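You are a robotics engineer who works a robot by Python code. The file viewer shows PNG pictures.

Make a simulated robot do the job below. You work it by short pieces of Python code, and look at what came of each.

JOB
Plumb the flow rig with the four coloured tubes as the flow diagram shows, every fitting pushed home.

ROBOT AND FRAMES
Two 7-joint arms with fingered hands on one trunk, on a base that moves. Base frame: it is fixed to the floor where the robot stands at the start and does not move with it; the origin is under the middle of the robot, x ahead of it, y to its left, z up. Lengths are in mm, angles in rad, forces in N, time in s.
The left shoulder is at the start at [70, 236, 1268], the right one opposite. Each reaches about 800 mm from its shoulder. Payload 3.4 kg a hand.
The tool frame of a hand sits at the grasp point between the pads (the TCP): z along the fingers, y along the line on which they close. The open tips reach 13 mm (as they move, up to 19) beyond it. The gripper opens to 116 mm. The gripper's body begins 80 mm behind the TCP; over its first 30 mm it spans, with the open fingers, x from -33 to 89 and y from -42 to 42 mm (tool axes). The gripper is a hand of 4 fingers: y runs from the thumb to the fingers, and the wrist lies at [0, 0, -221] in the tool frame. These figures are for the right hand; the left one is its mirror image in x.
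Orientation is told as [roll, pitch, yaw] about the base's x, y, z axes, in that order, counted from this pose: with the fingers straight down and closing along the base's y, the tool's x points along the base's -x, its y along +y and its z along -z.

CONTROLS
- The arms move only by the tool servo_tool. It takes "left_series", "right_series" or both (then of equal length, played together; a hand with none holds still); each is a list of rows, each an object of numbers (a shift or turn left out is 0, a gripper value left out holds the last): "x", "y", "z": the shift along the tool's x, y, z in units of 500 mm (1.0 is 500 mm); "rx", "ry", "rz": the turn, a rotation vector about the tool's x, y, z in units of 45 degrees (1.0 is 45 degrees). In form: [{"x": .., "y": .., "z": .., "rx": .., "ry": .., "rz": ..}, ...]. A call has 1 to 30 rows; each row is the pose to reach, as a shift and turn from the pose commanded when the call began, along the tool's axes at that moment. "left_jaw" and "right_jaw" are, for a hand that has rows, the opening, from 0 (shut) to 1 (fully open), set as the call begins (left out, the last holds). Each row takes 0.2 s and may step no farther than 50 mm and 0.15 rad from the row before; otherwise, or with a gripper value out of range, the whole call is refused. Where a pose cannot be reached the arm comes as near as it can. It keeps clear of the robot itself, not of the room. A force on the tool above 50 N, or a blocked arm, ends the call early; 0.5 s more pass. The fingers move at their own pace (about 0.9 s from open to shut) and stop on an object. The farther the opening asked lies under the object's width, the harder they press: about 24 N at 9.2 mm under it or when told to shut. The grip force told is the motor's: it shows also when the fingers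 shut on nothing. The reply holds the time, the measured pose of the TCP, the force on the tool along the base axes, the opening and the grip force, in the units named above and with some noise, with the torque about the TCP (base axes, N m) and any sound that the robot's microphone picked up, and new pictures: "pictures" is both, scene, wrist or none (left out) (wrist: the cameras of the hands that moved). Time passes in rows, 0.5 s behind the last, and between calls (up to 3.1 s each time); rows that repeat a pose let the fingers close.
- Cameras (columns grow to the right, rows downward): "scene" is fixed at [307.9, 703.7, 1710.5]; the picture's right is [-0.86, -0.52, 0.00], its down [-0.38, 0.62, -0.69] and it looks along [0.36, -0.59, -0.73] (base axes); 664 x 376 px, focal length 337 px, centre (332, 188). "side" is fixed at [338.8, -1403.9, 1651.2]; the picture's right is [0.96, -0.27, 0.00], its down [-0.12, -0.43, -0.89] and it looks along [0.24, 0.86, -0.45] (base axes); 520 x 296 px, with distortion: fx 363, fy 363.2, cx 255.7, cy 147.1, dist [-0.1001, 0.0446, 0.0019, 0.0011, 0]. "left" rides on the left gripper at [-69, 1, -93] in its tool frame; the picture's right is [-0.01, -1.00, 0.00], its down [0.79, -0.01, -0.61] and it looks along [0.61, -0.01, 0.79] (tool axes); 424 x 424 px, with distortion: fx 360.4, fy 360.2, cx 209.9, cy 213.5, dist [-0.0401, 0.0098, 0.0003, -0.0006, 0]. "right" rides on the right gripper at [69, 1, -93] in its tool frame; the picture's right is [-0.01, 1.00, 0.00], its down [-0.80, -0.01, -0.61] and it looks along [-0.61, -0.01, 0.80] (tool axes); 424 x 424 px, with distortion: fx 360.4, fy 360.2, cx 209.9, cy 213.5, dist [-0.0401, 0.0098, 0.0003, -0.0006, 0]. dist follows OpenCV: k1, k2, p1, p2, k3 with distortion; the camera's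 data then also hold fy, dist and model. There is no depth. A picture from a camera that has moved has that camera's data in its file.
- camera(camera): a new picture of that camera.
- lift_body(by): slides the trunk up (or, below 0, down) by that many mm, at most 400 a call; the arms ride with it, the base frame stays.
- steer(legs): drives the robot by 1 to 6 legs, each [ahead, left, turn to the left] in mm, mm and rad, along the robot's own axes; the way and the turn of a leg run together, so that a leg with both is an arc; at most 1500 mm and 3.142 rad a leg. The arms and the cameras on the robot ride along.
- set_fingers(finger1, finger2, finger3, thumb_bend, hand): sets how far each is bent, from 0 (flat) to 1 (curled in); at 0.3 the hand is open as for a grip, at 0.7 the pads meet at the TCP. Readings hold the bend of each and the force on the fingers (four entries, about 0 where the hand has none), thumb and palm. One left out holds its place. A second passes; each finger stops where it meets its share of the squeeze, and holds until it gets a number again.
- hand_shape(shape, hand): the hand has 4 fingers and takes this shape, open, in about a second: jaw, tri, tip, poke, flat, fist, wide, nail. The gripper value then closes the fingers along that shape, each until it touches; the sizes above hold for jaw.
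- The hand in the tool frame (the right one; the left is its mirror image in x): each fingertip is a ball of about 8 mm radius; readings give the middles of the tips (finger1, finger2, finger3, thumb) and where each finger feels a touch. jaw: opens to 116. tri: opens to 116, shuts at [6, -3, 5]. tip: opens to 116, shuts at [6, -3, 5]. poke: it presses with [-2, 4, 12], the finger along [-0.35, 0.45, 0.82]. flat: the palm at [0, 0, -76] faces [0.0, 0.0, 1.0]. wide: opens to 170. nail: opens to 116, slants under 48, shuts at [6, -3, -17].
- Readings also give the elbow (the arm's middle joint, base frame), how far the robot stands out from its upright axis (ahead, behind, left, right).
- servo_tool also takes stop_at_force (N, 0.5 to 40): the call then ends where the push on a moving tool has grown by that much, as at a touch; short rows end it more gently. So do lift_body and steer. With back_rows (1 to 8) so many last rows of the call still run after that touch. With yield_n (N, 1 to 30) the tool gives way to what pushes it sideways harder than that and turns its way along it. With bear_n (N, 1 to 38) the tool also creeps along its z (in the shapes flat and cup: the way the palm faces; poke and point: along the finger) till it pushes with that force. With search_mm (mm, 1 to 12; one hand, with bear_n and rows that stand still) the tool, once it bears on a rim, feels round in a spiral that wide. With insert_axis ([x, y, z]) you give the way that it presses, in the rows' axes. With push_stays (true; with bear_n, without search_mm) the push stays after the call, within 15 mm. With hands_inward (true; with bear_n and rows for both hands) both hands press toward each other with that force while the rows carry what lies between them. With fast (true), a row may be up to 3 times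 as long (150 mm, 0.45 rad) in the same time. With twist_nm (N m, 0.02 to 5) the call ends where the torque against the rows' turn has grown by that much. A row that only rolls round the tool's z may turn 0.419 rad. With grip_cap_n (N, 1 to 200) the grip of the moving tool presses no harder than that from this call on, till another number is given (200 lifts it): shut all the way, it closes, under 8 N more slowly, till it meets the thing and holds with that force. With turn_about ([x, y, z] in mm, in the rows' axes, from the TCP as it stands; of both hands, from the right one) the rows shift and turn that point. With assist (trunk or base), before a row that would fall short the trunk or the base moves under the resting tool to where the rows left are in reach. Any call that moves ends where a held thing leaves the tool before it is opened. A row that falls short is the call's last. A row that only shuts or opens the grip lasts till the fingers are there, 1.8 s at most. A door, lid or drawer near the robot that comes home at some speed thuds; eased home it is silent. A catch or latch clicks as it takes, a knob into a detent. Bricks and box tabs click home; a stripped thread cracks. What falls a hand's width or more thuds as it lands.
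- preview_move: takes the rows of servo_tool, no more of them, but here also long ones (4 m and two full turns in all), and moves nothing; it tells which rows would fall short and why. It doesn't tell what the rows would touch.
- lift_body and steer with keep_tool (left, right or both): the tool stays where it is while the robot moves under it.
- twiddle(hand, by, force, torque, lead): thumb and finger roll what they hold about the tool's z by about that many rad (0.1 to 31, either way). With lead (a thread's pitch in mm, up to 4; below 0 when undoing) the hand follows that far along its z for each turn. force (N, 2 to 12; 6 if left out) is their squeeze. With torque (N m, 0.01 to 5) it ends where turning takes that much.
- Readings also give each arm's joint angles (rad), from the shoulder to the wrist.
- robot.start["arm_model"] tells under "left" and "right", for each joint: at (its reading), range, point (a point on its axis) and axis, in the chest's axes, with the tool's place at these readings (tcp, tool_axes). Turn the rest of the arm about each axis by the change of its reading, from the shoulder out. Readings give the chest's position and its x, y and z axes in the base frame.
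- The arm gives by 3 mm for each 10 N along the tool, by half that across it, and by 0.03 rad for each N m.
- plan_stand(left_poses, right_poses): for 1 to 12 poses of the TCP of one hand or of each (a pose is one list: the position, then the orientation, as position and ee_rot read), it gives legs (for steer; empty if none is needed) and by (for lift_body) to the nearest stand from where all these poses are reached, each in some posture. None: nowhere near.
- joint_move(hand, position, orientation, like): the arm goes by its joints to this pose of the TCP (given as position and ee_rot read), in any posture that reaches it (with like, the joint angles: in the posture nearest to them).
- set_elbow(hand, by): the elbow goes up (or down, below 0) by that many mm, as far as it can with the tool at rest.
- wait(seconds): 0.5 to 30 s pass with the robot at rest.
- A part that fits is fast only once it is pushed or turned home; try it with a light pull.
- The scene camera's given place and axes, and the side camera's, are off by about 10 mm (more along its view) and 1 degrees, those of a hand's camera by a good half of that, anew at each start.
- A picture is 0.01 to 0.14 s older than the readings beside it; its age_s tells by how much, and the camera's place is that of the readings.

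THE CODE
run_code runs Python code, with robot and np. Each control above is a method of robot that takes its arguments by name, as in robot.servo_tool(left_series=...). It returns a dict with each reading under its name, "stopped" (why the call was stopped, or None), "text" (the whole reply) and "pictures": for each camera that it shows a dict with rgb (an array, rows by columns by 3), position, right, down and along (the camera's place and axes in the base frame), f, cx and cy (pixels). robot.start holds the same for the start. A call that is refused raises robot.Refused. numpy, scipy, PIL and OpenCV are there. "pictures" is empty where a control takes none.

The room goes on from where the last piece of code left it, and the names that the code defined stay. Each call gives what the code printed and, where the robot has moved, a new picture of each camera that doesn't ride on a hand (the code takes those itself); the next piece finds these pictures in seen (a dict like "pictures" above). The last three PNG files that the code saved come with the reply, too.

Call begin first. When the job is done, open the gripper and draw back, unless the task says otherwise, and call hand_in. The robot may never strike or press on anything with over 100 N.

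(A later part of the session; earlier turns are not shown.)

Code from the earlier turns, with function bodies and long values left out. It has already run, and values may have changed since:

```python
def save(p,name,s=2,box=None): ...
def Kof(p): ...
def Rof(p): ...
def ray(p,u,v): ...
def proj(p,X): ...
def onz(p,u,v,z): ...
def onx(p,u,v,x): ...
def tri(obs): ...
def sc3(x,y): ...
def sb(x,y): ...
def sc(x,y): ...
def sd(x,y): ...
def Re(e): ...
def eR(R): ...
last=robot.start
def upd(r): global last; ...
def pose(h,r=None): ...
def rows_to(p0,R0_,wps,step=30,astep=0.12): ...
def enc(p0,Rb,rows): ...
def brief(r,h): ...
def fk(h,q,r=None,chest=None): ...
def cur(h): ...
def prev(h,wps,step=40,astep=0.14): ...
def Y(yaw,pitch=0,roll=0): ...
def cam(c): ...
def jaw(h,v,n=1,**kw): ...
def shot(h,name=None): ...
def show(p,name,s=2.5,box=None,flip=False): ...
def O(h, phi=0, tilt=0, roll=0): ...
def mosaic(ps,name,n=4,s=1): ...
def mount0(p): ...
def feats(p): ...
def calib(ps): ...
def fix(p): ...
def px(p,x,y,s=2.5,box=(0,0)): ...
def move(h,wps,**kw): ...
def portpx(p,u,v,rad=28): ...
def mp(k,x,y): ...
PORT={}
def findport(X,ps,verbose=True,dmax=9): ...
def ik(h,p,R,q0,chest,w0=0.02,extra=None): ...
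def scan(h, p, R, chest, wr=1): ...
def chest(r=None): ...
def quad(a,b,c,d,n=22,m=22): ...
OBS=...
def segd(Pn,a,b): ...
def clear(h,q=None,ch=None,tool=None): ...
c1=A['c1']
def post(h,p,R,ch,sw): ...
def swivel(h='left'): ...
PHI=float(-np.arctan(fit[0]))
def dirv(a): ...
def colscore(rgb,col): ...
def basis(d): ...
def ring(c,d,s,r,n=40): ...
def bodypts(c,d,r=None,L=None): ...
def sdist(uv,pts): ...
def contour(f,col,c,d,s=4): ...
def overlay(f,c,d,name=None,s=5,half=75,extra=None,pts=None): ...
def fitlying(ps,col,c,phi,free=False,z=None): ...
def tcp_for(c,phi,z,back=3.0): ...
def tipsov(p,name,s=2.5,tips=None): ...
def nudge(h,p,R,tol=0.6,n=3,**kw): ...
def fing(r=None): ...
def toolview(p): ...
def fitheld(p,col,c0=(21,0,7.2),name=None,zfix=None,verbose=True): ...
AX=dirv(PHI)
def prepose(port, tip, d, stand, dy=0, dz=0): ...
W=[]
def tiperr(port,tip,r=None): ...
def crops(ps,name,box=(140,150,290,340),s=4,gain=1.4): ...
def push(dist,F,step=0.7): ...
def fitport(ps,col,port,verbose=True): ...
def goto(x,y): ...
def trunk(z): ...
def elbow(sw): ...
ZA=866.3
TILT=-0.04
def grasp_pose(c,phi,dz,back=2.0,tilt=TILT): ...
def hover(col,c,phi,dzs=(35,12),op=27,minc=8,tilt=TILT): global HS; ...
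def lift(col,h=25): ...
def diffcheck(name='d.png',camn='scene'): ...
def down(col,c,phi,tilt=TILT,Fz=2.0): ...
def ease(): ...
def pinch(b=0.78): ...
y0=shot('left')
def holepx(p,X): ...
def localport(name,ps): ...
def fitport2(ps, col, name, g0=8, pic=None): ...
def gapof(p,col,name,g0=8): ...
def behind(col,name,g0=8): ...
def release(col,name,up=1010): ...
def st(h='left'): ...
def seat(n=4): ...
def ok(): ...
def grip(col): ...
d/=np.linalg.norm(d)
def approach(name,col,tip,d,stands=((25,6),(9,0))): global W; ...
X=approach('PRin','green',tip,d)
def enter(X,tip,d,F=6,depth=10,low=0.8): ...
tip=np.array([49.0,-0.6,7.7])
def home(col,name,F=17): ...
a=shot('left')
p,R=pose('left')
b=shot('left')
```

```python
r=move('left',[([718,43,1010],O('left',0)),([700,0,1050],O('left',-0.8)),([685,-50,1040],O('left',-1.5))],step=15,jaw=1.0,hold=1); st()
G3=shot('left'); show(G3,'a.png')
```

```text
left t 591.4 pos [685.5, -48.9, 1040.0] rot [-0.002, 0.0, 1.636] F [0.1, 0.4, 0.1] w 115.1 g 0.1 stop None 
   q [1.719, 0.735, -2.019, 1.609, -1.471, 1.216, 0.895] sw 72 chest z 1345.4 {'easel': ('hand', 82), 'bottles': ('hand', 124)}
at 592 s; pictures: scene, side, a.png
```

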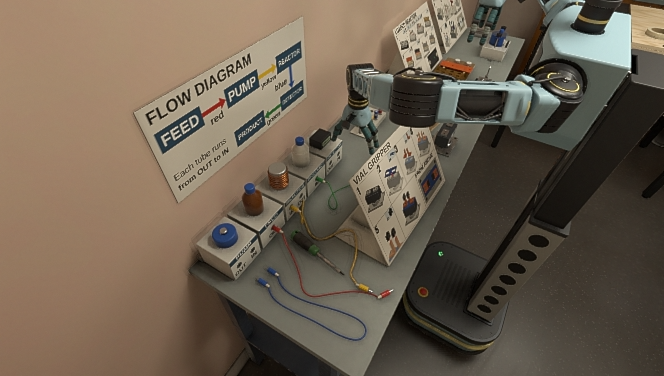

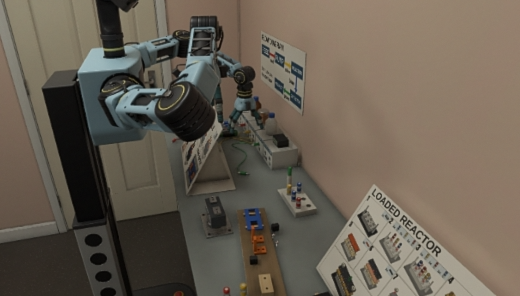

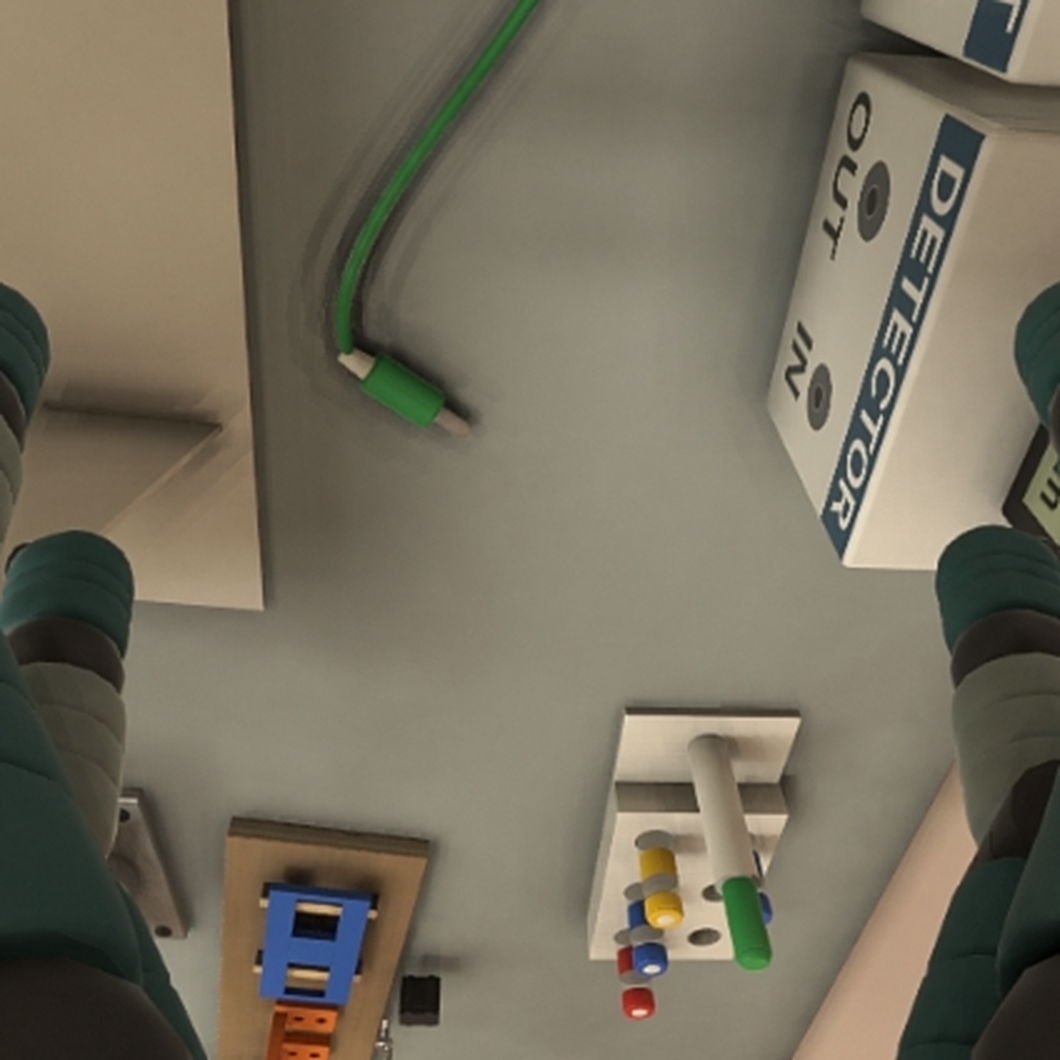

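```python
cg,pg,_,_=fitlying([G3],'green',onz(*px(G3,403,393),ZA),-0.65,z=ZA)
print('easel base corner',onz(*px(G3,265,610),862),'(was 596.5,-235.7)')
for by in (-260,-160):
  for cz in (1345,1420):
    for tl in (-0.04,-0.2,-0.35):
        ch=(np.array([190,by,cz]),np.eye(3)); s=''
        for sw in (48,60):
            q,err,mg=post('left',*grasp_pose(cg,pg,0,tilt=tl),ch,sw); s+=' | sw%d err %.0f mg %.2f %s'%(sw,err,mg,clear('left',q,ch)['easel'])
        print(by,cz,tl,s)
```

```text
fit [ 651.2 -130.2  866.3] phi -0.593 r 7.00 L 26.00 med 0.27
easel base corner [ 594.9 -235.3  862. ] (was 596.5,-235.7)
-260 1345 -0.04  | sw48 err 0 mg 0.10 ('cam', 3) | sw60 err 0 mg 0.29 ('cam', 3)
-260 1345 -0.2  | sw48 err 0 mg 0.13 ('cam', 21) | sw60 err 0 mg 0.32 ('cam', 21)
-260 1345 -0.35  | sw48 err 0 mg 0.15 ('fore', 37) | sw60 err 0 mg 0.34 ('fore', 29)
-260 1420 -0.04  | sw48 err 0 mg 0.10 ('cam', 3) | sw60 err 0 mg 0.29 ('cam', 3)
-260 1420 -0.2  | sw48 err 0 mg 0.12 ('cam', 21) | sw60 err 0 mg 0.31 ('cam', 21)
-260 1420 -0.35  | sw48 err 0 mg 0.12 ('fore', 28) | sw60 err 0 mg 0.32 ('fore', 24)
-160 1345 -0.04  | sw48 err 0 mg 0.13 ('cam', 3) | sw60 err 0 mg 0.29 ('cam', 3)
-160 1345 -0.2  | sw48 err 0 mg 0.14 ('cam', 21) | sw60 err 0 mg 0.31 ('fore', 20)
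-160 1345 -0.35  | sw48 err 0 mg 0.12 ('fore', 20) | sw60 err 0 mg 0.23 ('fore', 15)
-160 1420 -0.04  | sw48 err 0 mg 0.06 ('cam', 3) | sw60 err 0 mg 0.24 ('cam', 3)
-160 1420 -0.2  | sw48 err 0 mg 0.05 ('fore', 15) | sw60 err 0 mg 0.21 ('fore', 13)
-160 1420 -0.35  | sw48 err 18 mg 0.09 ('fore', 6) | sw60 err 18 mg 0.09 ('fore', 6)
at 592 s; pictures: none, as the robot has not moved
```

```python
t0=tri([px(G3,220,427),px(c1,345,612)]); print('rib tip',t0,onz(*px(G3,220,427),863),onz(*px(y0,120,483),863))
rt=onz(*px(G3,220,427),863); rt2=onz(*px(c1,305,148),863); print(rt2)
def onrib(o_w,rt):
    o,w=ray(*o_w); n=np.array([0.055,1,0]); return o+w*((rt-o)@n)/(w@n)
e1=onrib(px(c1,110,880),rt); e2=onrib(px(G3,105,528),rt); print(e1,e2)
top=rt+(e1-rt)*(1060-863)/(e1[2]-863); print('rib at z1060',top)
ribs=[quad(a,a+[-170,9,0],a+(top-rt),a+(top-rt)+[-5,0,0],20,25) for a in (rt,rt2)]
OBS['easel']=np.vstack([quad([429,195,860],[405,-223,860],[569,190,1123],[546,-228,1123],43,31)]+ribs)
_clear=clear
def clear(h,q=None,ch=None,tool=None):
    out=_clear(h,q,ch)
    q=last[h+'_joint angles'] if q is None else q
    p,R,_=fk(h,q,chest=ch or chest())
    for o in ('easel','easel2'):
        dk=min(segd(OBS[o],p+R@[sx*19,sy*50,-30],p+R@[sx*19,sy*35,-85])-14 for sx in(-1,1) for sy in(-1,1))
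        if dk<out[o][1]: out[o]=('knuckle',int(dk))
    return out
for bx,by in ((180,-260),(195,-260),(195,-320)):
    for tl in (-0.2,-0.3):
        ch=(np.array([bx+3,by,1345]),np.eye(3)); s=''
        for sw in (50,60):
            q,err,mg=post('left',*grasp_pose(cg,pg,0,tilt=tl),ch,sw); s+=' | sw%d err %.0f mg %.2f %s'%(sw,err,mg,clear('left',q,ch)['easel'])
        print(bx,by,tl,s)
```

```text
rib tip (array([ 589.5, -147.3,  867. ]), [0.1, 0.1]) [ 588.3 -149.7  863. ] [ 588.8 -147.1  863. ]
[601.4 101.4 863. ]
[ 514.3 -145.6 1034.2] [ 570.4 -148.7  923.8]
rib at z1060 [ 503.2 -145.  1060. ]
180 -260 -0.2  | sw50 err 0 mg 0.17 ('knuckle', 13) | sw60 err 0 mg 0.33 ('knuckle', 13)
180 -260 -0.3  | sw50 err 0 mg 0.18 ('knuckle', 17) | sw60 err 0 mg 0.34 ('knuckle', 17)
195 -260 -0.2  | sw50 err 0 mg 0.15 ('knuckle', 13) | sw60 err 0 mg 0.31 ('knuckle', 13)
195 -260 -0.3  | sw50 err 0 mg 0.17 ('knuckle', 17) | sw60 err 0 mg 0.33 ('knuckle', 17)
195 -320 -0.2  | sw50 err 0 mg 0.15 ('knuckle', 13) | sw60 err 0 mg 0.32 ('knuckle', 13)
195 -320 -0.3  | sw50 err 0 mg 0.17 ('knuckle', 17) | sw60 err 0 mg 0.34 ('knuckle', 17)
at 592 s; pictures: none, as the robot has not moved
```

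```python
TL=-0.27
r=move('left',[([685,-110,1040],O('left',-0.9,-0.15))],step=15,jaw=26/116); elbow(52); st()
r=move('left',[grasp_pose(cg+[15,-10,0],pg,120,tilt=TL)],step=12); elbow(52); st()
c,ph=hover('green',cg,pg,dzs=(75,40,14),tilt=TL,op=26,minc=10)
tipsov(HS[-1],'a.png')
crops([cam('side')],'c.png',box=(170,50,320,220),s=6,gain=1.2)
```

```text
left t 594.0 pos [685.2, -109.8, 1040.8] rot [0.005, -0.153, 2.244] F [0.2, 0.2, -0.5] w 25.9 g 0.0 stop None 
   q [1.869, 0.349, -2.272, 1.417, -1.155, 1.206, 1.522] sw 54 chest z 1341.5 {'easel': ('cam', 75)}
left t 596.7 pos [649.3, -131.3, 998.1] rot [-0.004, -0.265, 2.551] F [0.0, 0.0, 0.8] w 25.9 g 0.0 stop None 
   q [1.772, 0.253, -2.292, 1.368, -1.101, 1.229, 1.859] sw 53 chest z 1338.7 {'easel': ('cam', 36)}
left t 598.9 pos [635.4, -118.4, 952.5] rot [-0.002, -0.271, 2.554] F [0.5, 0.4, -0.3] w 25.9 g 0.2 stop None 
   q [1.628, 0.311, -2.236, 1.372, -1.255, 1.206, 1.899] sw 58 chest z 1339.5 {'easel': ('cam', 43), 'mods': ('hand', 107)}
fit [ 652.7 -130.1  866.3] phi -0.587 r 7.00 L 26.00 med 0.41
left t 600.5 pos [636.9, -119.4, 919.7] rot [0.0, -0.273, 2.554] F [-0.3, -0.4, -0.3] w 25.9 g 0.0 stop None 
   q [1.525, 0.283, -2.213, 1.276, -1.304, 1.189, 1.878] sw 60 chest z 1339.1 {'easel': ('knuckle', 33), 'mods': ('hand', 86)}
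fit [ 652.9 -130.6  866.3] phi -0.592 r 7.00 L 26.00 med 0.32
left t 602.2 pos [636.5, -119.1, 891.9] rot [0.003, -0.269, 2.543] F [0.1, 0.8, -0.3] w 25.9 g 0.0 stop None 
   q [1.456, 0.251, -2.22, 1.199, -1.319, 1.154, 1.848] sw 60 chest z 1339.1 {'easel': ('knuckle', 22), 'mods': ('hand', 76)}
fit [ 652.8 -129.   866.3] phi -0.577 r 7.00 L 26.00 med 0.55
at 603 s; pictures: scene, side, a.png, c.png
```

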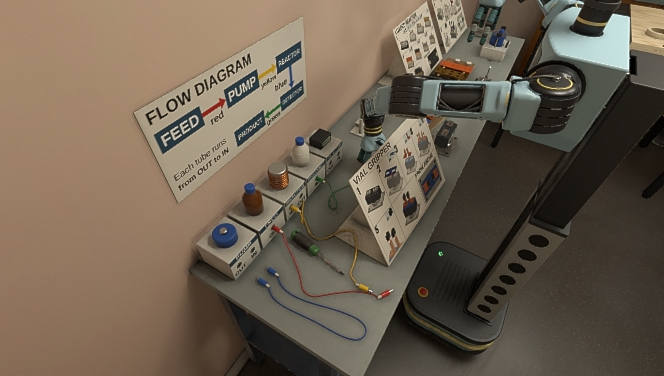

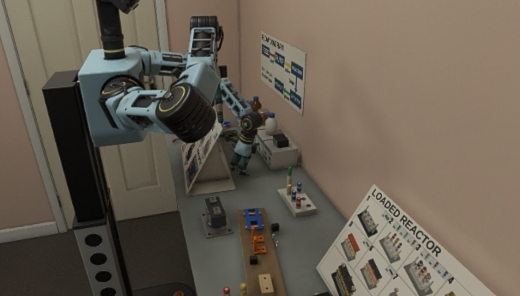

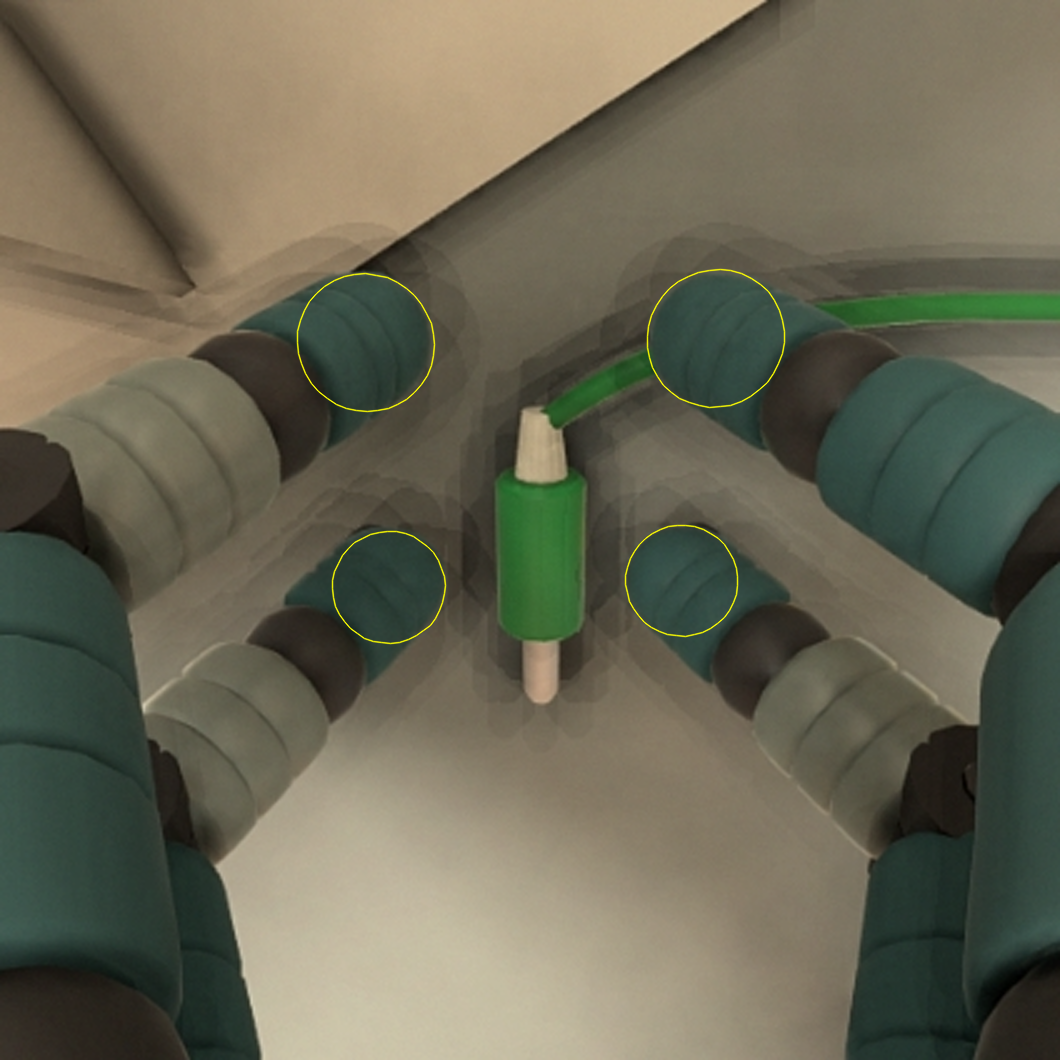

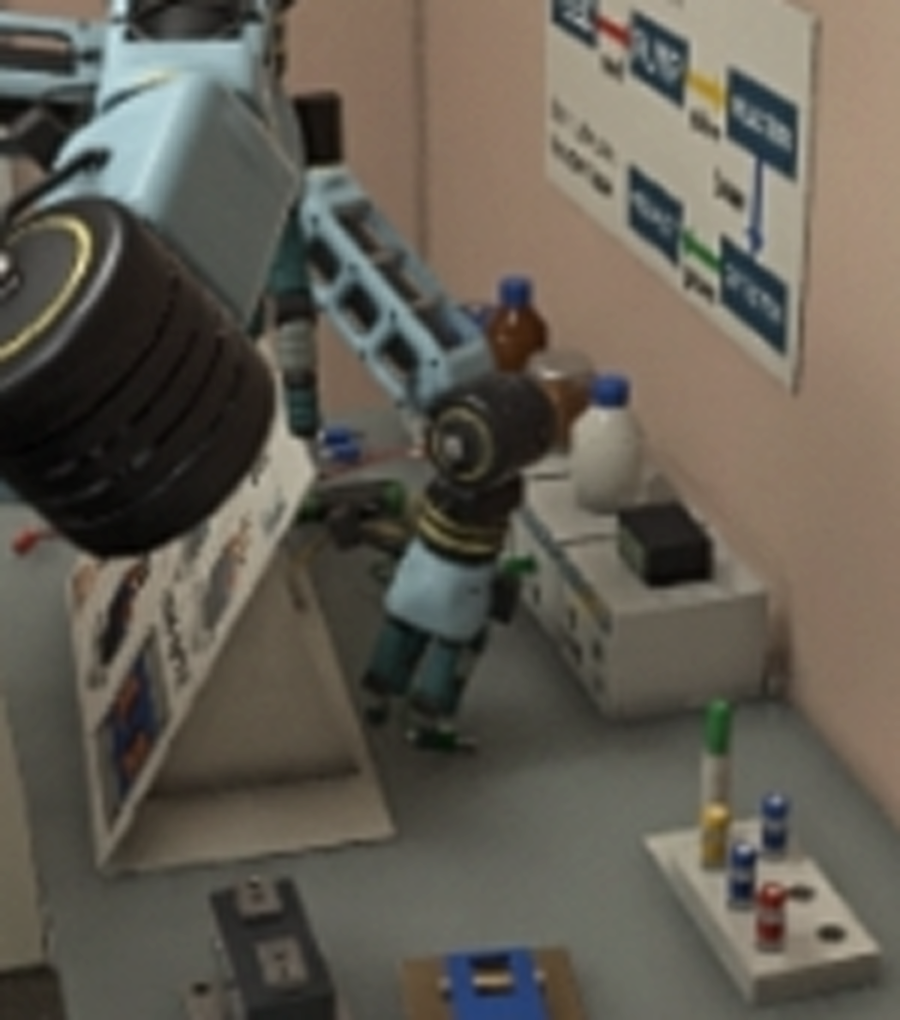

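```python
def down(col,c,phi,tilt=TILT,Fz=0.9):
    r=move('left',[grasp_pose(c,phi,2.5,tilt=tilt)],step=3,hold=2,quiet=True)
    z0=grasp_pose(c,phi,0,tilt=tilt)[0][2]
    for i in range(10):
        mf=r.get('left_mean force') or r['left_contact_force']; ff=r['left_finger forces']
        print('   z',r['left_position'][2],'F',mf,'ff',ff[:5],r.get('left_touch'))
        if (mf[2]>Fz and max(ff[:5])>0.45) or mf[2]>2.5 or r['stopped'] or r['left_position'][2]<z0-3: break
        r=upd(robot.servo_tool(left_series=[dict(z=0.8/500)]*4))
    st(); s=shot('left'); return s
d1=down('green',c,ph,tilt=TL)
out=grip('green')
if out:
    r=move('left',[grasp_pose([675,-120],-0.35,14,tilt=TL),grasp_pose([712,-95],0,14,tilt=TL)],step=8,hold=1); fing(); st()
    if ok():
        r=move('left',[grasp_pose([712,-95],0,-3,tilt=TL)],step=1.5,stop_at_force=3,quiet=True); brief(r,'left')
        r=upd(robot.set_fingers(hand='left',finger2=0.6,finger3=0.6))
        p,R=pose('left'); r=move('left',[(p+[0,0,25],R),([692,-95,915],O('left',0,TILT))],step=8,hold=1); st()
    e2=shot('left'); show(e2,'b.png',2)
```

```text
z 880.3 F [0.18, 0.07, -0.04] ff [0.1, 0.0, 0.0, 0.0, 0.1] None
   z 879.1 F [-0.13, 0.22, -0.15] ff [0.0, 0.1, 0.0, 0.1, 0.0] None
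   z 878.9 F [-0.19, 0.37, 1.46] ff [0.0, 0.7, 0.9, 0.0, 0.0] [None, [22.6, 22.2, 13.3], [22.7, -22.9, 14.1], None]
   q [1.417, 0.232, -2.218, 1.141, -1.314, 1.145, 1.838] sw 61 chest z 1339.1 {'easel': ('knuckle', 19), 'mods': ('hand', 72)}
   z 879.2 F [-0.36, 0.25, 1.84] ff [0.0, 0.0, 2.4, 0.1, 0.0]
   z 880.3 F [-0.03, 0.51, 0.04] ff [0.1, 0.0, 0.0, 0.1, 0.0]
   w 26.6 g 8.4 bend [0.61, 0.68, 0.65, 0.61] ff [0.1, 5.8, 11.0, 0.0, 0.0, 0.1] tips [[-18.1, 20.7, 5.0], [18.2, 11.2, 6.0], [18.6, -14.2, 7.5], [-18.8, -20.6, 4.6]] touch [None, [19.1, 4.6, 8.3], [21.1, -10.8, 12.2], None] F [-0.1, 0.4, 5.3] [0.52, 0.49, 2.66]
   w 26.6 g 4.8 bend [0.61, 0.68, 0.65, 0.61] ff [0.1, 5.0, 5.5, 0.0, 0.1, 0.1] tips [[-18.1, 20.7, 5.0], [18.4, 10.5, 4.5], [19.2, -13.1, 7.6], [-18.8, -20.6, 4.6]] touch [None, [18.8, 6.4, 8.1], [18.3, -8.5, 9.7], None] F [0.8, 0.3, 0.0] None
   w 26.6 g 5.2 bend [0.61, 0.71, 0.62, 0.61] ff [0.1, 5.4, 5.8, 0.0, 0.0, 0.0] tips [[-18.1, 20.7, 5.0], [18.4, 6.2, 2.6], [18.9, -18.1, 8.1], [-18.8, -20.6, 4.6]] touch [None, [19.2, 0.1, 6.5], [18.6, -12.5, 7.9], None] F [0.2, -0.6, 0.2] [0.22, 0.12, -0.14]
   w 26.6 g 6.9 bend [0.61, 0.72, 0.63, 0.61] ff [0.1, 6.6, 7.1, 0.0, 0.0, 0.0] tips [[-18.1, 20.7, 5.0], [18.4, 6.2, 2.6], [18.9, -18.1, 8.1], [-18.8, -20.6, 4.6]] touch [None, [19.3, 0.5, 4.6], [19.2, -11.6, 8.4], None] F [0.1, -0.7, 0.1] [-0.12, -0.24, -0.22]
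held centre [22.5 -5.3  9.2] yaw -0.082 pitch(down+) -0.284 tip [48.4 -7.4  1.9] med 0.30
left t 616.4 pos [694.1, -94.6, 891.7] rot [-0.007, -0.266, -3.135] F [-0.7, -0.1, -0.5] w 26.6 g 6.9 stop None 
   w 26.6 g 6.9 bend [0.61, 0.72, 0.62, 0.61] ff [0.0, 6.9, 6.6, 0.0, 0.0, 0.0] tips [[-18.1, 20.7, 5.0], [18.9, 5.2, 2.3], [18.9, -18.1, 8.1], [-18.8, -20.6, 4.6]] touch [None, [18.9, -0.4, 4.7], [19.3, -12.4, 9.2], None] F [-0.7, -0.1, -0.5] None
   q [1.342, 0.209, -2.124, 0.763, -1.138, 1.234, 2.04] sw 62 chest z 1340.6 {'easel': ('fore', 40), 'mods': ('hand', 23), 'bottles': ('wrist', 89), 'wall': ('wrist', 109)}
left t 618.8 pos [693.2, -96.5, 883.7] rot [0.002, -0.272, 3.142] F [-0.1, -0.9, -0.1] w 26.6 g 7.9 stop stopped in row 9 (left hand): the force on the tool changed by as much as was asked; the commanded pose now lies on the row's line, as far along as the tool got 
left t 621.7 pos [693.3, -92.5, 914.8] rot [-0.001, -0.041, 3.14] F [0.8, 0.1, 0.2] w 26.6 g 0.2 stop None 
   q [1.538, 0.412, -2.218, 1.278, -1.353, 0.956, 2.36] sw 60 chest z 1340.6 {'easel': ('fore', 55), 'mods': ('hand', 56), 'bottles': ('hand', 119)}
at 622 s; pictures: scene, side, a.png, b.png
```

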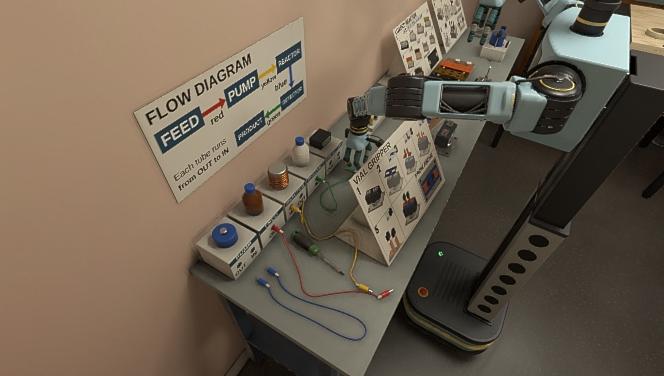

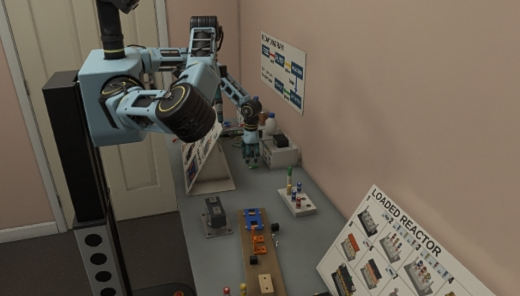

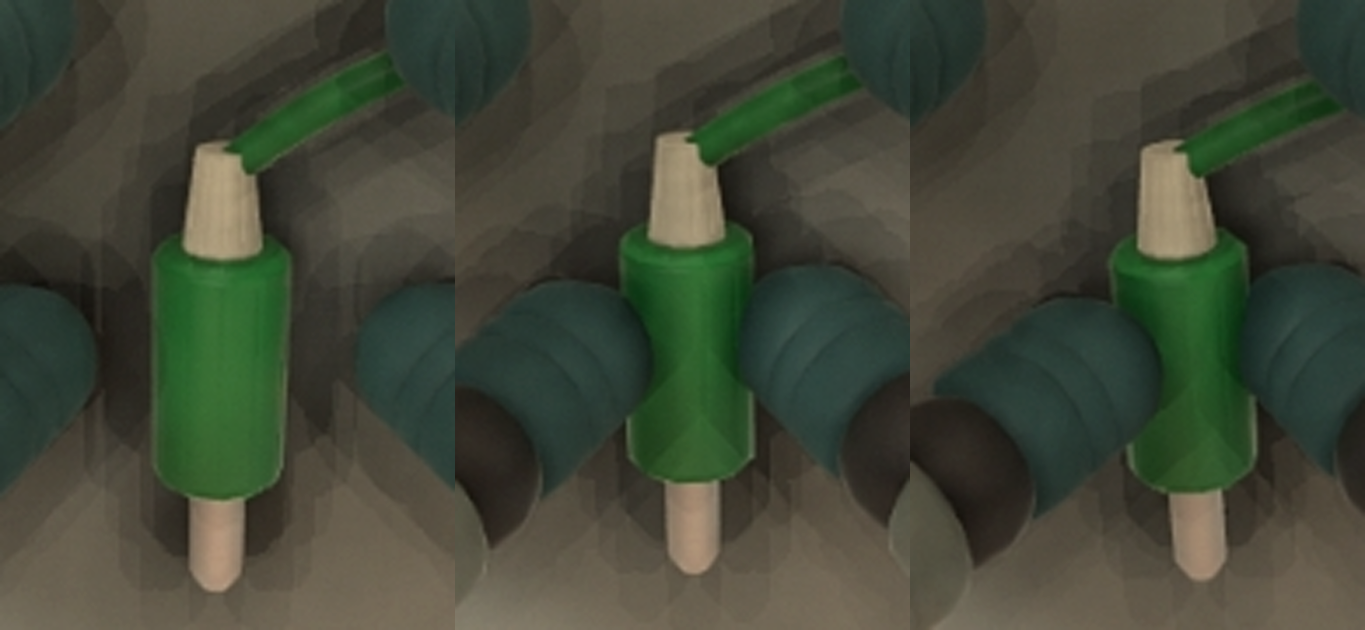

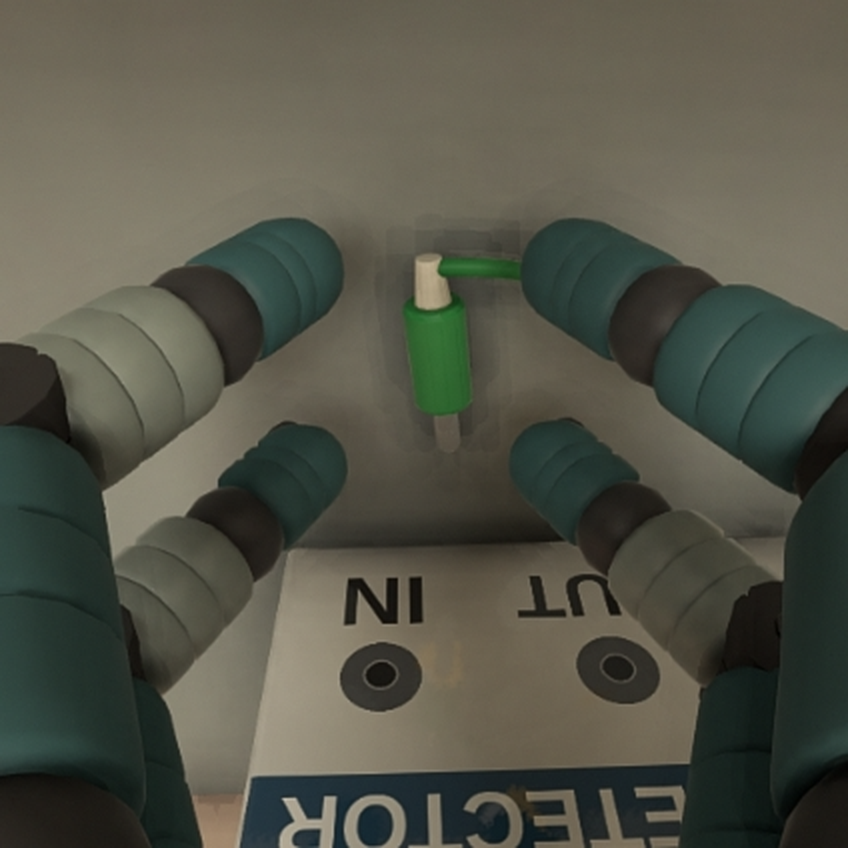

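```python
def grip(col):
    ease()
    r=upd(robot.set_fingers(hand='left',finger2=0.70,finger3=0.70)); fing()
    r=upd(robot.servo_tool(left_series=[dict(z=-z/500) for z in (1,2,3,4,6,8,8)])); fing()
    a=shot('left')
    if r['stopped'] or min(last['left_finger forces'][1:3])<0.8: print('NO GRIP'); crops([a],'a.png'); return None
    for b in (0.72,0.75):
        if min(last['left_finger forces'][1:3])>4.8: break
        r=upd(robot.set_fingers(hand='left',finger2=b,finger3=b)); fing()
    s=shot('left'); cc,d=fitheld(s,col,c0=(21,0,7.5))
    crops([d1,a,s],'b.png',box=(150,130,280,310),s=3.5,gain=1.15)
    return s,cc,d
c,ph,_,_=fitlying([e2],'green',[712,-90,ZA],0.1,z=ZA)
c,ph=hover('green',c,ph,dzs=(14,),op=27)
d1=down('green',c,ph); ztouch=last['left_position'][2]
out=grip('green')
```

```text
fit [712.8 -89.3 866.3] phi 0.106 r 7.00 L 26.00 med 0.86
left t 623.4 pos [690.4, -92.6, 888.4] rot [0.004, -0.035, -3.033] F [-0.8, -0.3, 0.0] w 27.5 g 0.0 stop None 
   q [1.473, 0.386, -2.227, 1.215, -1.356, 0.911, 2.447] sw 59 chest z 1340.6 {'easel': ('fore', 37), 'mods': ('hand', 45), 'bottles': ('wrist', 117)}
fit [712.6 -89.4 866.3] phi 0.130 r 7.00 L 26.00 med 0.59
   z 876.7 F [0.03, 0.01, 0.07] ff [0.1, 0.0, 0.0, 0.0, 0.0] None
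   z 875.9 F [0.17, 0.11, 0.13] ff [0.0, 0.0, 0.0, 0.0, 0.0] None
   z 874.4 F [-0.31, 0.25, 0.33] ff [0.0, 0.2, 0.3, 0.0, 0.0] [None, None, [22.6, -23.1, 13.6], None]
   z 874.2 F [0.47, 0.31, 1.64] ff [0.1, 0.0, 1.5, 0.1, 0.0] [None, None, [22.4, -23.1, 14.2], None]
   q [1.433, 0.36, -2.224, 1.154, -1.349, 0.904, 2.44] sw 59 chest z 1340.6 {'easel': ('fore', 29), 'mods': ('hand', 38), 'bottles': ('wrist', 111)}
   z 874.5 F [0.32, 0.15, 1.57] ff [0.0, 0.1, 1.5, 0.0, 0.0]
   z 875.0 F [0.01, -0.01, -0.19] ff [0.1, 0.0, 0.1, 0.1, 0.0]
   w 28.4 g 7.1 bend [0.61, 0.7, 0.62, 0.6] ff [0.0, 2.8, 10.8, 0.1, 0.0, 0.0] tips [[-19.5, 22.3, 5.1], [19.2, 7.4, 3.7], [19.1, -18.4, 8.4], [-18.7, -21.9, 5.1]] touch [None, [18.4, 2.6, 6.9], [22.1, -18.1, 14.8], None] F [-0.7, 1.0, 7.4] [-0.67, 1.96, 5.04]
   w 28.4 g 3.6 bend [0.61, 0.7, 0.63, 0.6] ff [0.1, 3.3, 3.2, 0.1, 0.0, 0.1] tips [[-19.5, 22.3, 5.1], [18.6, 8.2, 4.8], [18.8, -16.4, 8.4], [-18.7, -21.9, 5.1]] touch [None, [18.1, 1.9, 7.8], [19.5, -10.0, 10.7], None] F [-0.4, -0.7, 0.1] None
   w 28.4 g 3.9 bend [0.61, 0.71, 0.62, 0.6] ff [0.0, 4.1, 4.2, 0.0, 0.0, 0.0] tips [[-19.5, 22.3, 5.1], [18.7, 6.6, 1.8], [19.4, -18.4, 8.0], [-18.7, -21.9, 5.1]] touch [None, [18.6, 1.4, 6.0], [18.7, -11.8, 9.5], None] F [-1.0, 0.6, -0.9] [-0.08, -0.24, -0.16]
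   w 28.4 g 7.3 bend [0.61, 0.74, 0.6, 0.6] ff [0.0, 6.8, 7.8, 0.1, 0.0, 0.0] tips [[-19.5, 22.3, 5.1], [19.4, 2.0, -0.2], [19.6, -20.7, 9.3], [-18.7, -21.9, 5.1]] touch [None, [17.7, -2.5, 3.9], [18.8, -15.7, 8.8], None] F [0.0, 0.2, -0.4] [0.09, -0.04, -0.14]
held centre [-12.3  -5.1 -31.6] yaw 2.322 pitch(down+) 0.008 tip [ -1.7  19.7 -31.5] med 2.99
at 636 s; pictures: scene, side, b.png
```

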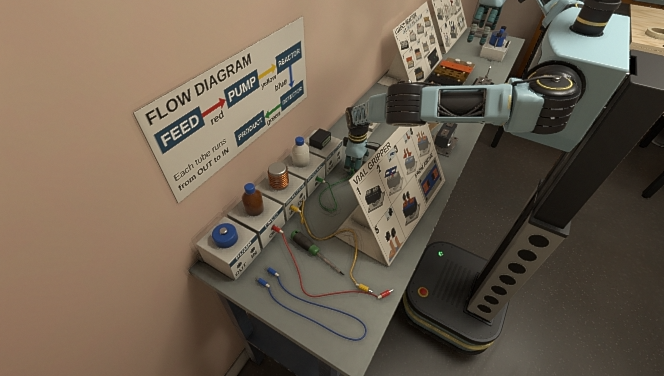

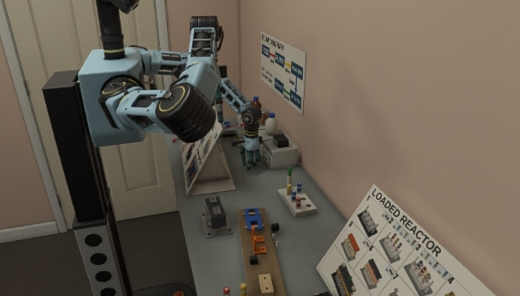

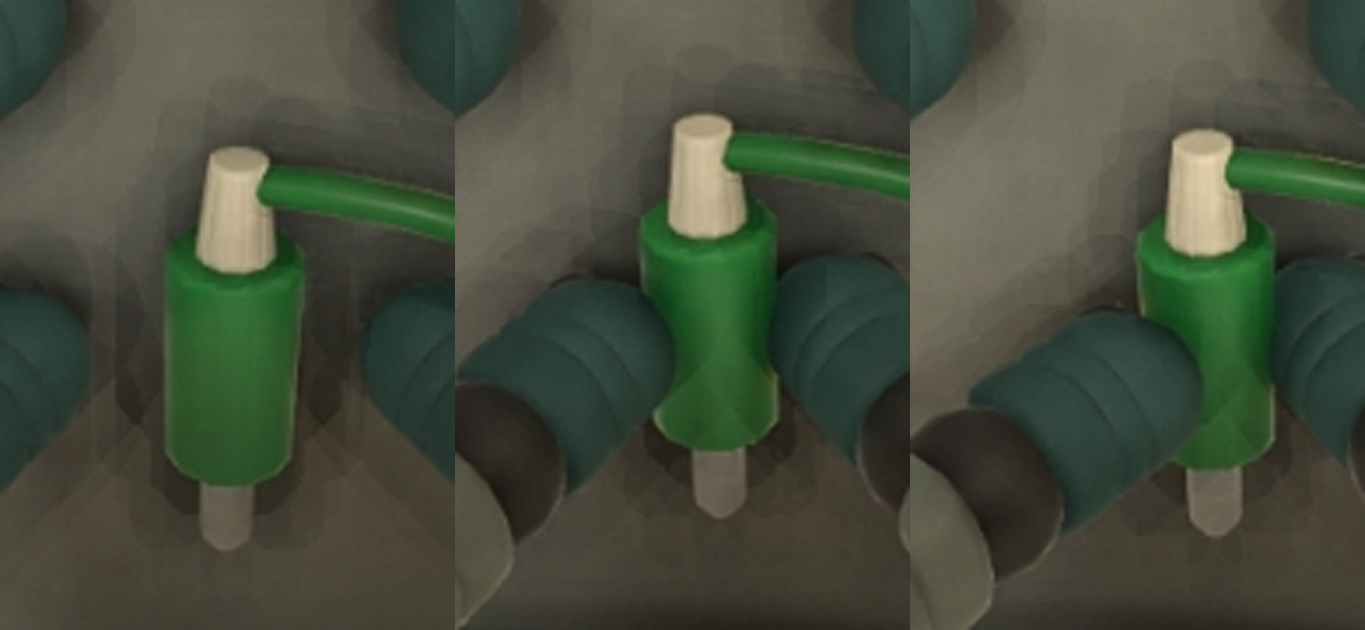

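```python
r=upd(robot.servo_tool(left_series=[dict(z=z/500) for z in (1,2,3,4,5,6)],stop_at_force=3)); brief(r,'left')
r=upd(robot.set_fingers(hand='left',finger2=0.6,finger3=0.56))
p,R=pose('left'); r=move('left',[(p+[0,0,15],R)],step=6,hold=1,quiet=True); r=jaw('left',27/116,3)
s=shot('left'); c,ph,_,_=fitlying([s],'green',c+[0,5,0],ph,z=ZA)
c,ph=hover('green',c,ph,dzs=(12,),op=27)
d1=down('green',c,ph)
def grip(col,up=1.9):
    zt=last['left_position'][2]; mf=last['left_mean force'][2]
    r=upd(robot.servo_tool(left_series=[dict(z=-(up+0.3*mf)/500)]*4))
    for i in range(3):
        e=zt+up-r['left_position'][2]; print('   above touch %.1f'%(up-e))
        if abs(e)<0.7: break
        r=upd(robot.servo_tool(left_series=[dict(z=-e/500)]*4))
    r=upd(robot.set_fingers(hand='left',finger2=0.70,finger3=0.70)); fing(); print('   z at grip',r['left_position'][2]-zt)
    r=upd(robot.servo_tool(left_series=[dict(z=-z/500) for z in (1,2,3,4,6,8,8)])); fing()
    a=shot('left')
    if r['stopped'] or min(last['left_finger forces'][1:3])<0.8: print('NO GRIP'); crops([a],'a.png'); return None
    for b in (0.72,0.75):
        if min(last['left_finger forces'][1:3])>4.5: break
        r=upd(robot.set_fingers(hand='left',finger2=b,finger3=b)); fing()
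    s=shot('left'); cc,d=fitheld(s,col,c0=(21,0,8))
    crops([d1,a,s],'b.png',box=(150,130,280,310),s=3.5,gain=1.15)
    return s,cc,d
out=grip('green')
```

```text
left t 638.2 pos [693.2, -92.8, 879.1] rot [-0.001, -0.041, -3.014] F [0.1, 0.3, -0.2] w 28.4 g 5.6 stop stopped in row 6 (left hand): the force on the tool changed by as much as was asked; the commanded pose now lies on the row's line, as far along as the tool got 
fit [711.3 -87.  866.3] phi 0.191 r 7.00 L 26.00 med 0.86
left t 642.3 pos [691.6, -90.0, 887.1] rot [0.0, -0.042, -2.949] F [-0.2, 0.3, 0.8] w 27.0 g 0.1 stop None 
   q [1.468, 0.391, -2.224, 1.204, -1.351, 0.915, 2.512] sw 59 chest z 1340.3 {'easel': ('fore', 37), 'mods': ('hand', 42), 'bottles': ('wrist', 111)}
fit [712.8 -86.6 866.3] phi 0.201 r 7.00 L 26.00 med 0.79
   z 876.9 F [-0.04, -0.2, 0.74] ff [0.1, 0.1, 0.0, 0.1, 0.0] None
   z 875.1 F [0.12, -0.02, -0.19] ff [0.1, 0.0, 0.0, 0.0, 0.0] None
   z 875.8 F [0.23, 0.15, 0.48] ff [0.0, 0.0, 0.1, 0.0, 0.0] None
   z 874.3 F [-0.17, 0.18, 1.13] ff [0.1, 1.4, 0.0, 0.0, 0.1] [None, [23.4, 23.3, 12.4], None, None]
   q [1.431, 0.368, -2.22, 1.157, -1.347, 0.902, 2.503] sw 59 chest z 1340.3 {'easel': ('fore', 29), 'mods': ('hand', 38), 'bottles': ('wrist', 108)}
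   above touch 2.2
   w 28.3 g 5.8 bend [0.61, 0.66, 0.66, 0.6] ff [0.1, 6.4, 5.7, 0.0, 0.0, 0.1] tips [[-19.5, 22.3, 5.1], [18.9, 12.3, 5.5], [18.6, -11.4, 6.1], [-18.7, -21.9, 5.1]] touch [None, [19.5, 7.3, 7.9], [18.7, -7.5, 8.1], None] F [0.4, 0.2, 3.3] [-0.21, 0.03, 1.01]
   z at grip 3.5
   w 28.3 g 5.0 bend [0.61, 0.66, 0.66, 0.6] ff [0.1, 5.4, 5.0, 0.0, 0.0, 0.0] tips [[-19.5, 22.3, 5.1], [19.8, 12.3, 7.3], [18.6, -11.4, 6.1], [-18.7, -21.9, 5.1]] touch [None, [18.8, 6.6, 7.9], [19.7, -7.0, 7.8], None] F [0.5, 0.4, 0.4] None
held centre [22.   0.1 11.6] yaw -0.007 pitch(down+) -0.022 tip [49.  -0.1 11. ] med 0.37
at 652 s; pictures: scene, side, b.png
```

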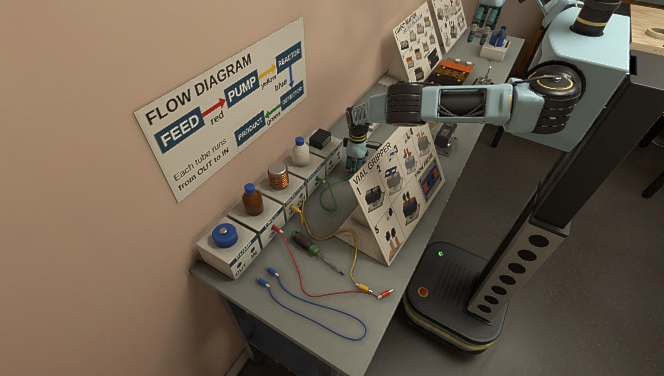

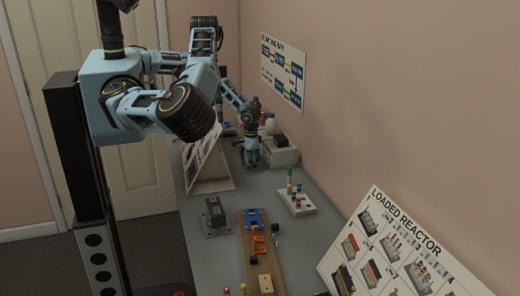

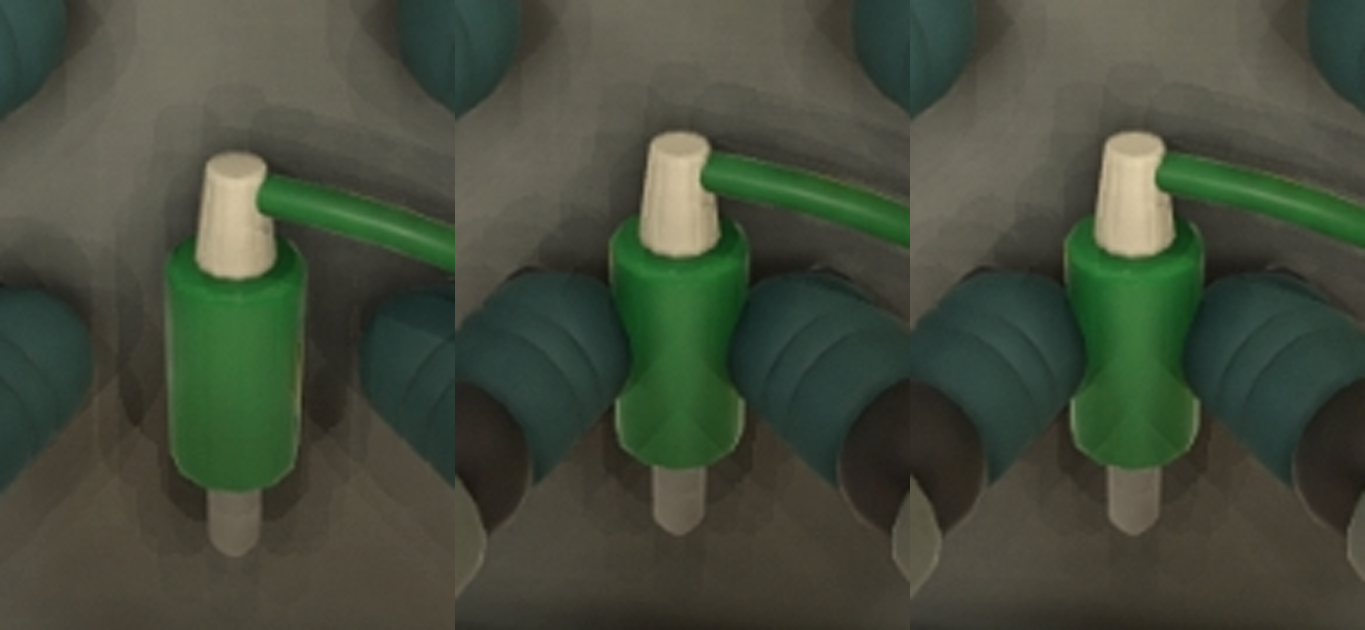

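```python
d=np.array([1,-0.005,-0.04]);d/=np.linalg.norm(d); tip=np.array([49.0,-0.3,9.2])
p,R=pose('left'); r=move('left',[(p+[0,5,30],R)],step=6,quiet=True)
X=approach('Dout','green',tip,d)
show(W[0],'b.png',2)
```

```text
w 28.3 g 5.1 bend [0.61, 0.66, 0.66, 0.6] ff [0.0, 5.4, 5.0, 0.0, 0.1, 0.1] tips [[-19.5, 22.3, 5.1], [19.8, 12.3, 7.3], [18.6, -11.4, 6.1], [-18.7, -21.9, 5.1]] touch [None, [18.9, 7.5, 7.9], [19.2, -7.6, 7.7], None] F [-0.5, 0.3, -0.8] [-0.36, -0.11, 0.05]
   q [1.504, 0.464, -2.176, 1.159, -1.319, 0.995, 2.208] sw 61 chest z 1340.3 {'easel': ('fore', 60), 'mods': ('hand', 40), 'bottles': ('hand', 70)}
   port [774.5 -46.7 905.8] score 54
   port [774.5 -48.5 905.5] score 54
prior [774.5 -48.1 906.1]
held centre [21.4  0.  11. ] yaw -0.029 pitch(down+) 0.013 tip [48.4 -0.8 11.3] med 0.47
tiperr [-9.3 -2.   0.2]
at 657 s; pictures: scene, side, a.png, b.png
```

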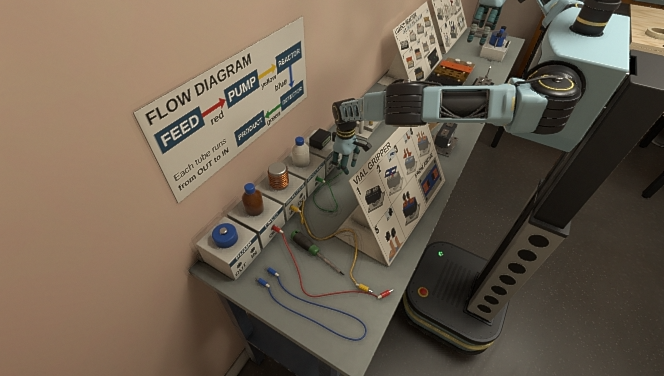

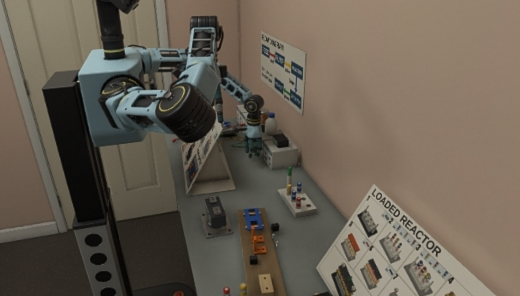

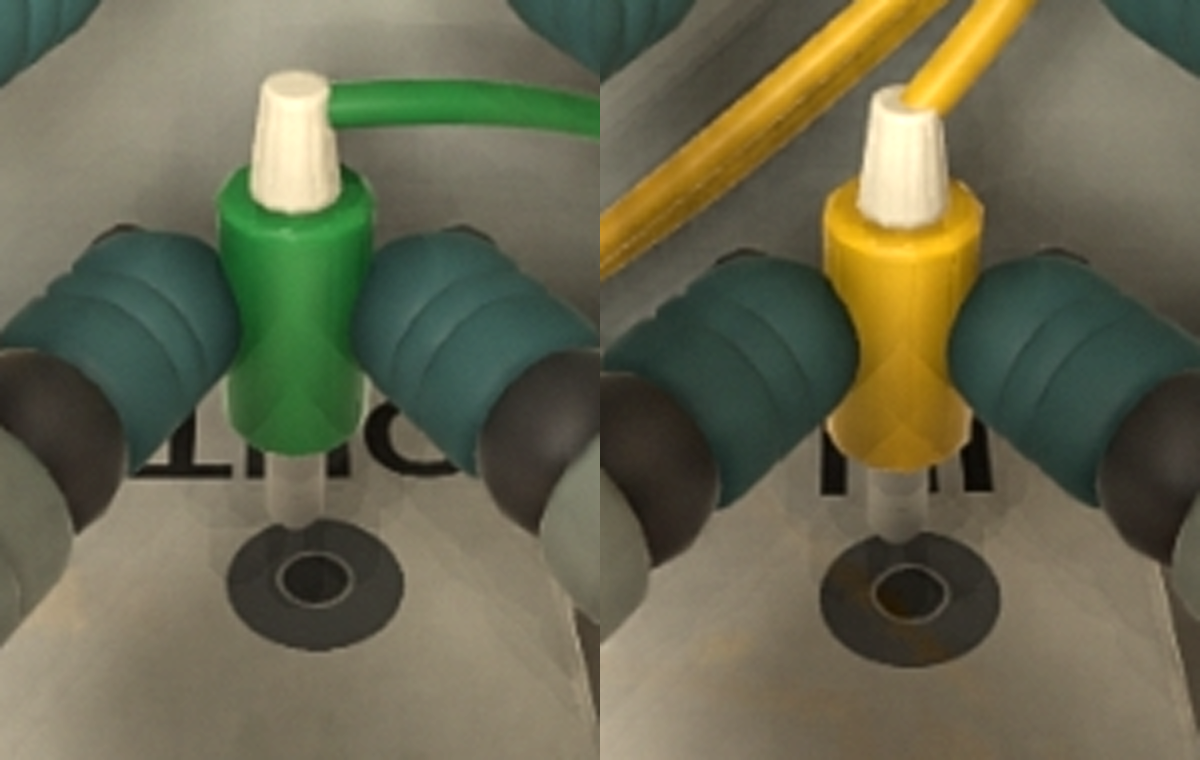

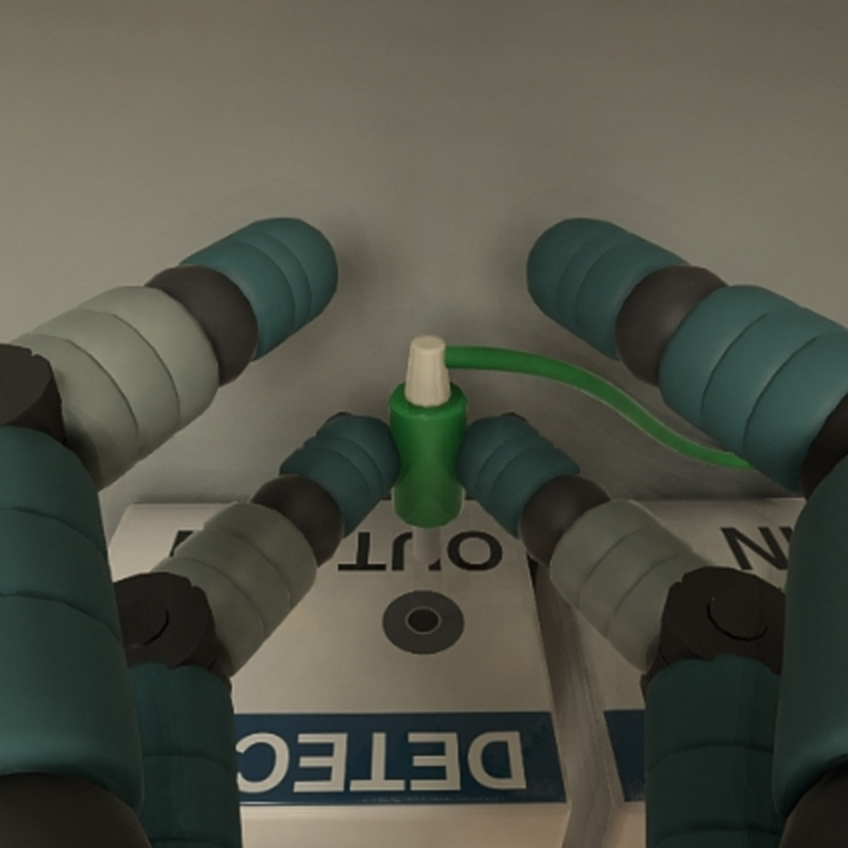

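```python
q2=enter(X,tip,d,F=6,depth=9.5)
```

```text
pre [-5.5  0.8  0.5]
left t 662.5 pos [736.5, -49.0, 915.1] rot [-0.005, -0.045, -3.126] F [-4.5, 0.2, 1.2] w 28.3 g 5.4 stop None 
   w 28.3 g 5.4 bend [0.61, 0.66, 0.67, 0.6] ff [0.0, 5.0, 5.3, 0.1, 0.0, 0.0] tips [[-19.5, 22.3, 5.1], [19.8, 12.3, 7.3], [18.6, -11.4, 6.1], [-18.7, -21.9, 5.1]] touch [None, [17.9, 5.5, 8.2], [18.8, -6.2, 7.9], None] F [-4.5, 0.2, 1.2] None
   in [10.5  0.4 -2.1]
   w 28.3 g 5.5 bend [0.61, 0.66, 0.67, 0.6] ff [0.0, 4.9, 5.5, 0.1, 0.0, 0.1] tips [[-19.5, 22.3, 5.1], [19.8, 12.3, 7.3], [18.6, -11.4, 6.1], [-18.7, -21.9, 5.1]] touch [None, [17.8, 6.3, 7.0], [18.7, -6.8, 7.8], None] F [-3.2, -0.5, 0.6] [-3.71, 0.29, 0.33]
at 663 s; pictures: scene, side, a.png
```

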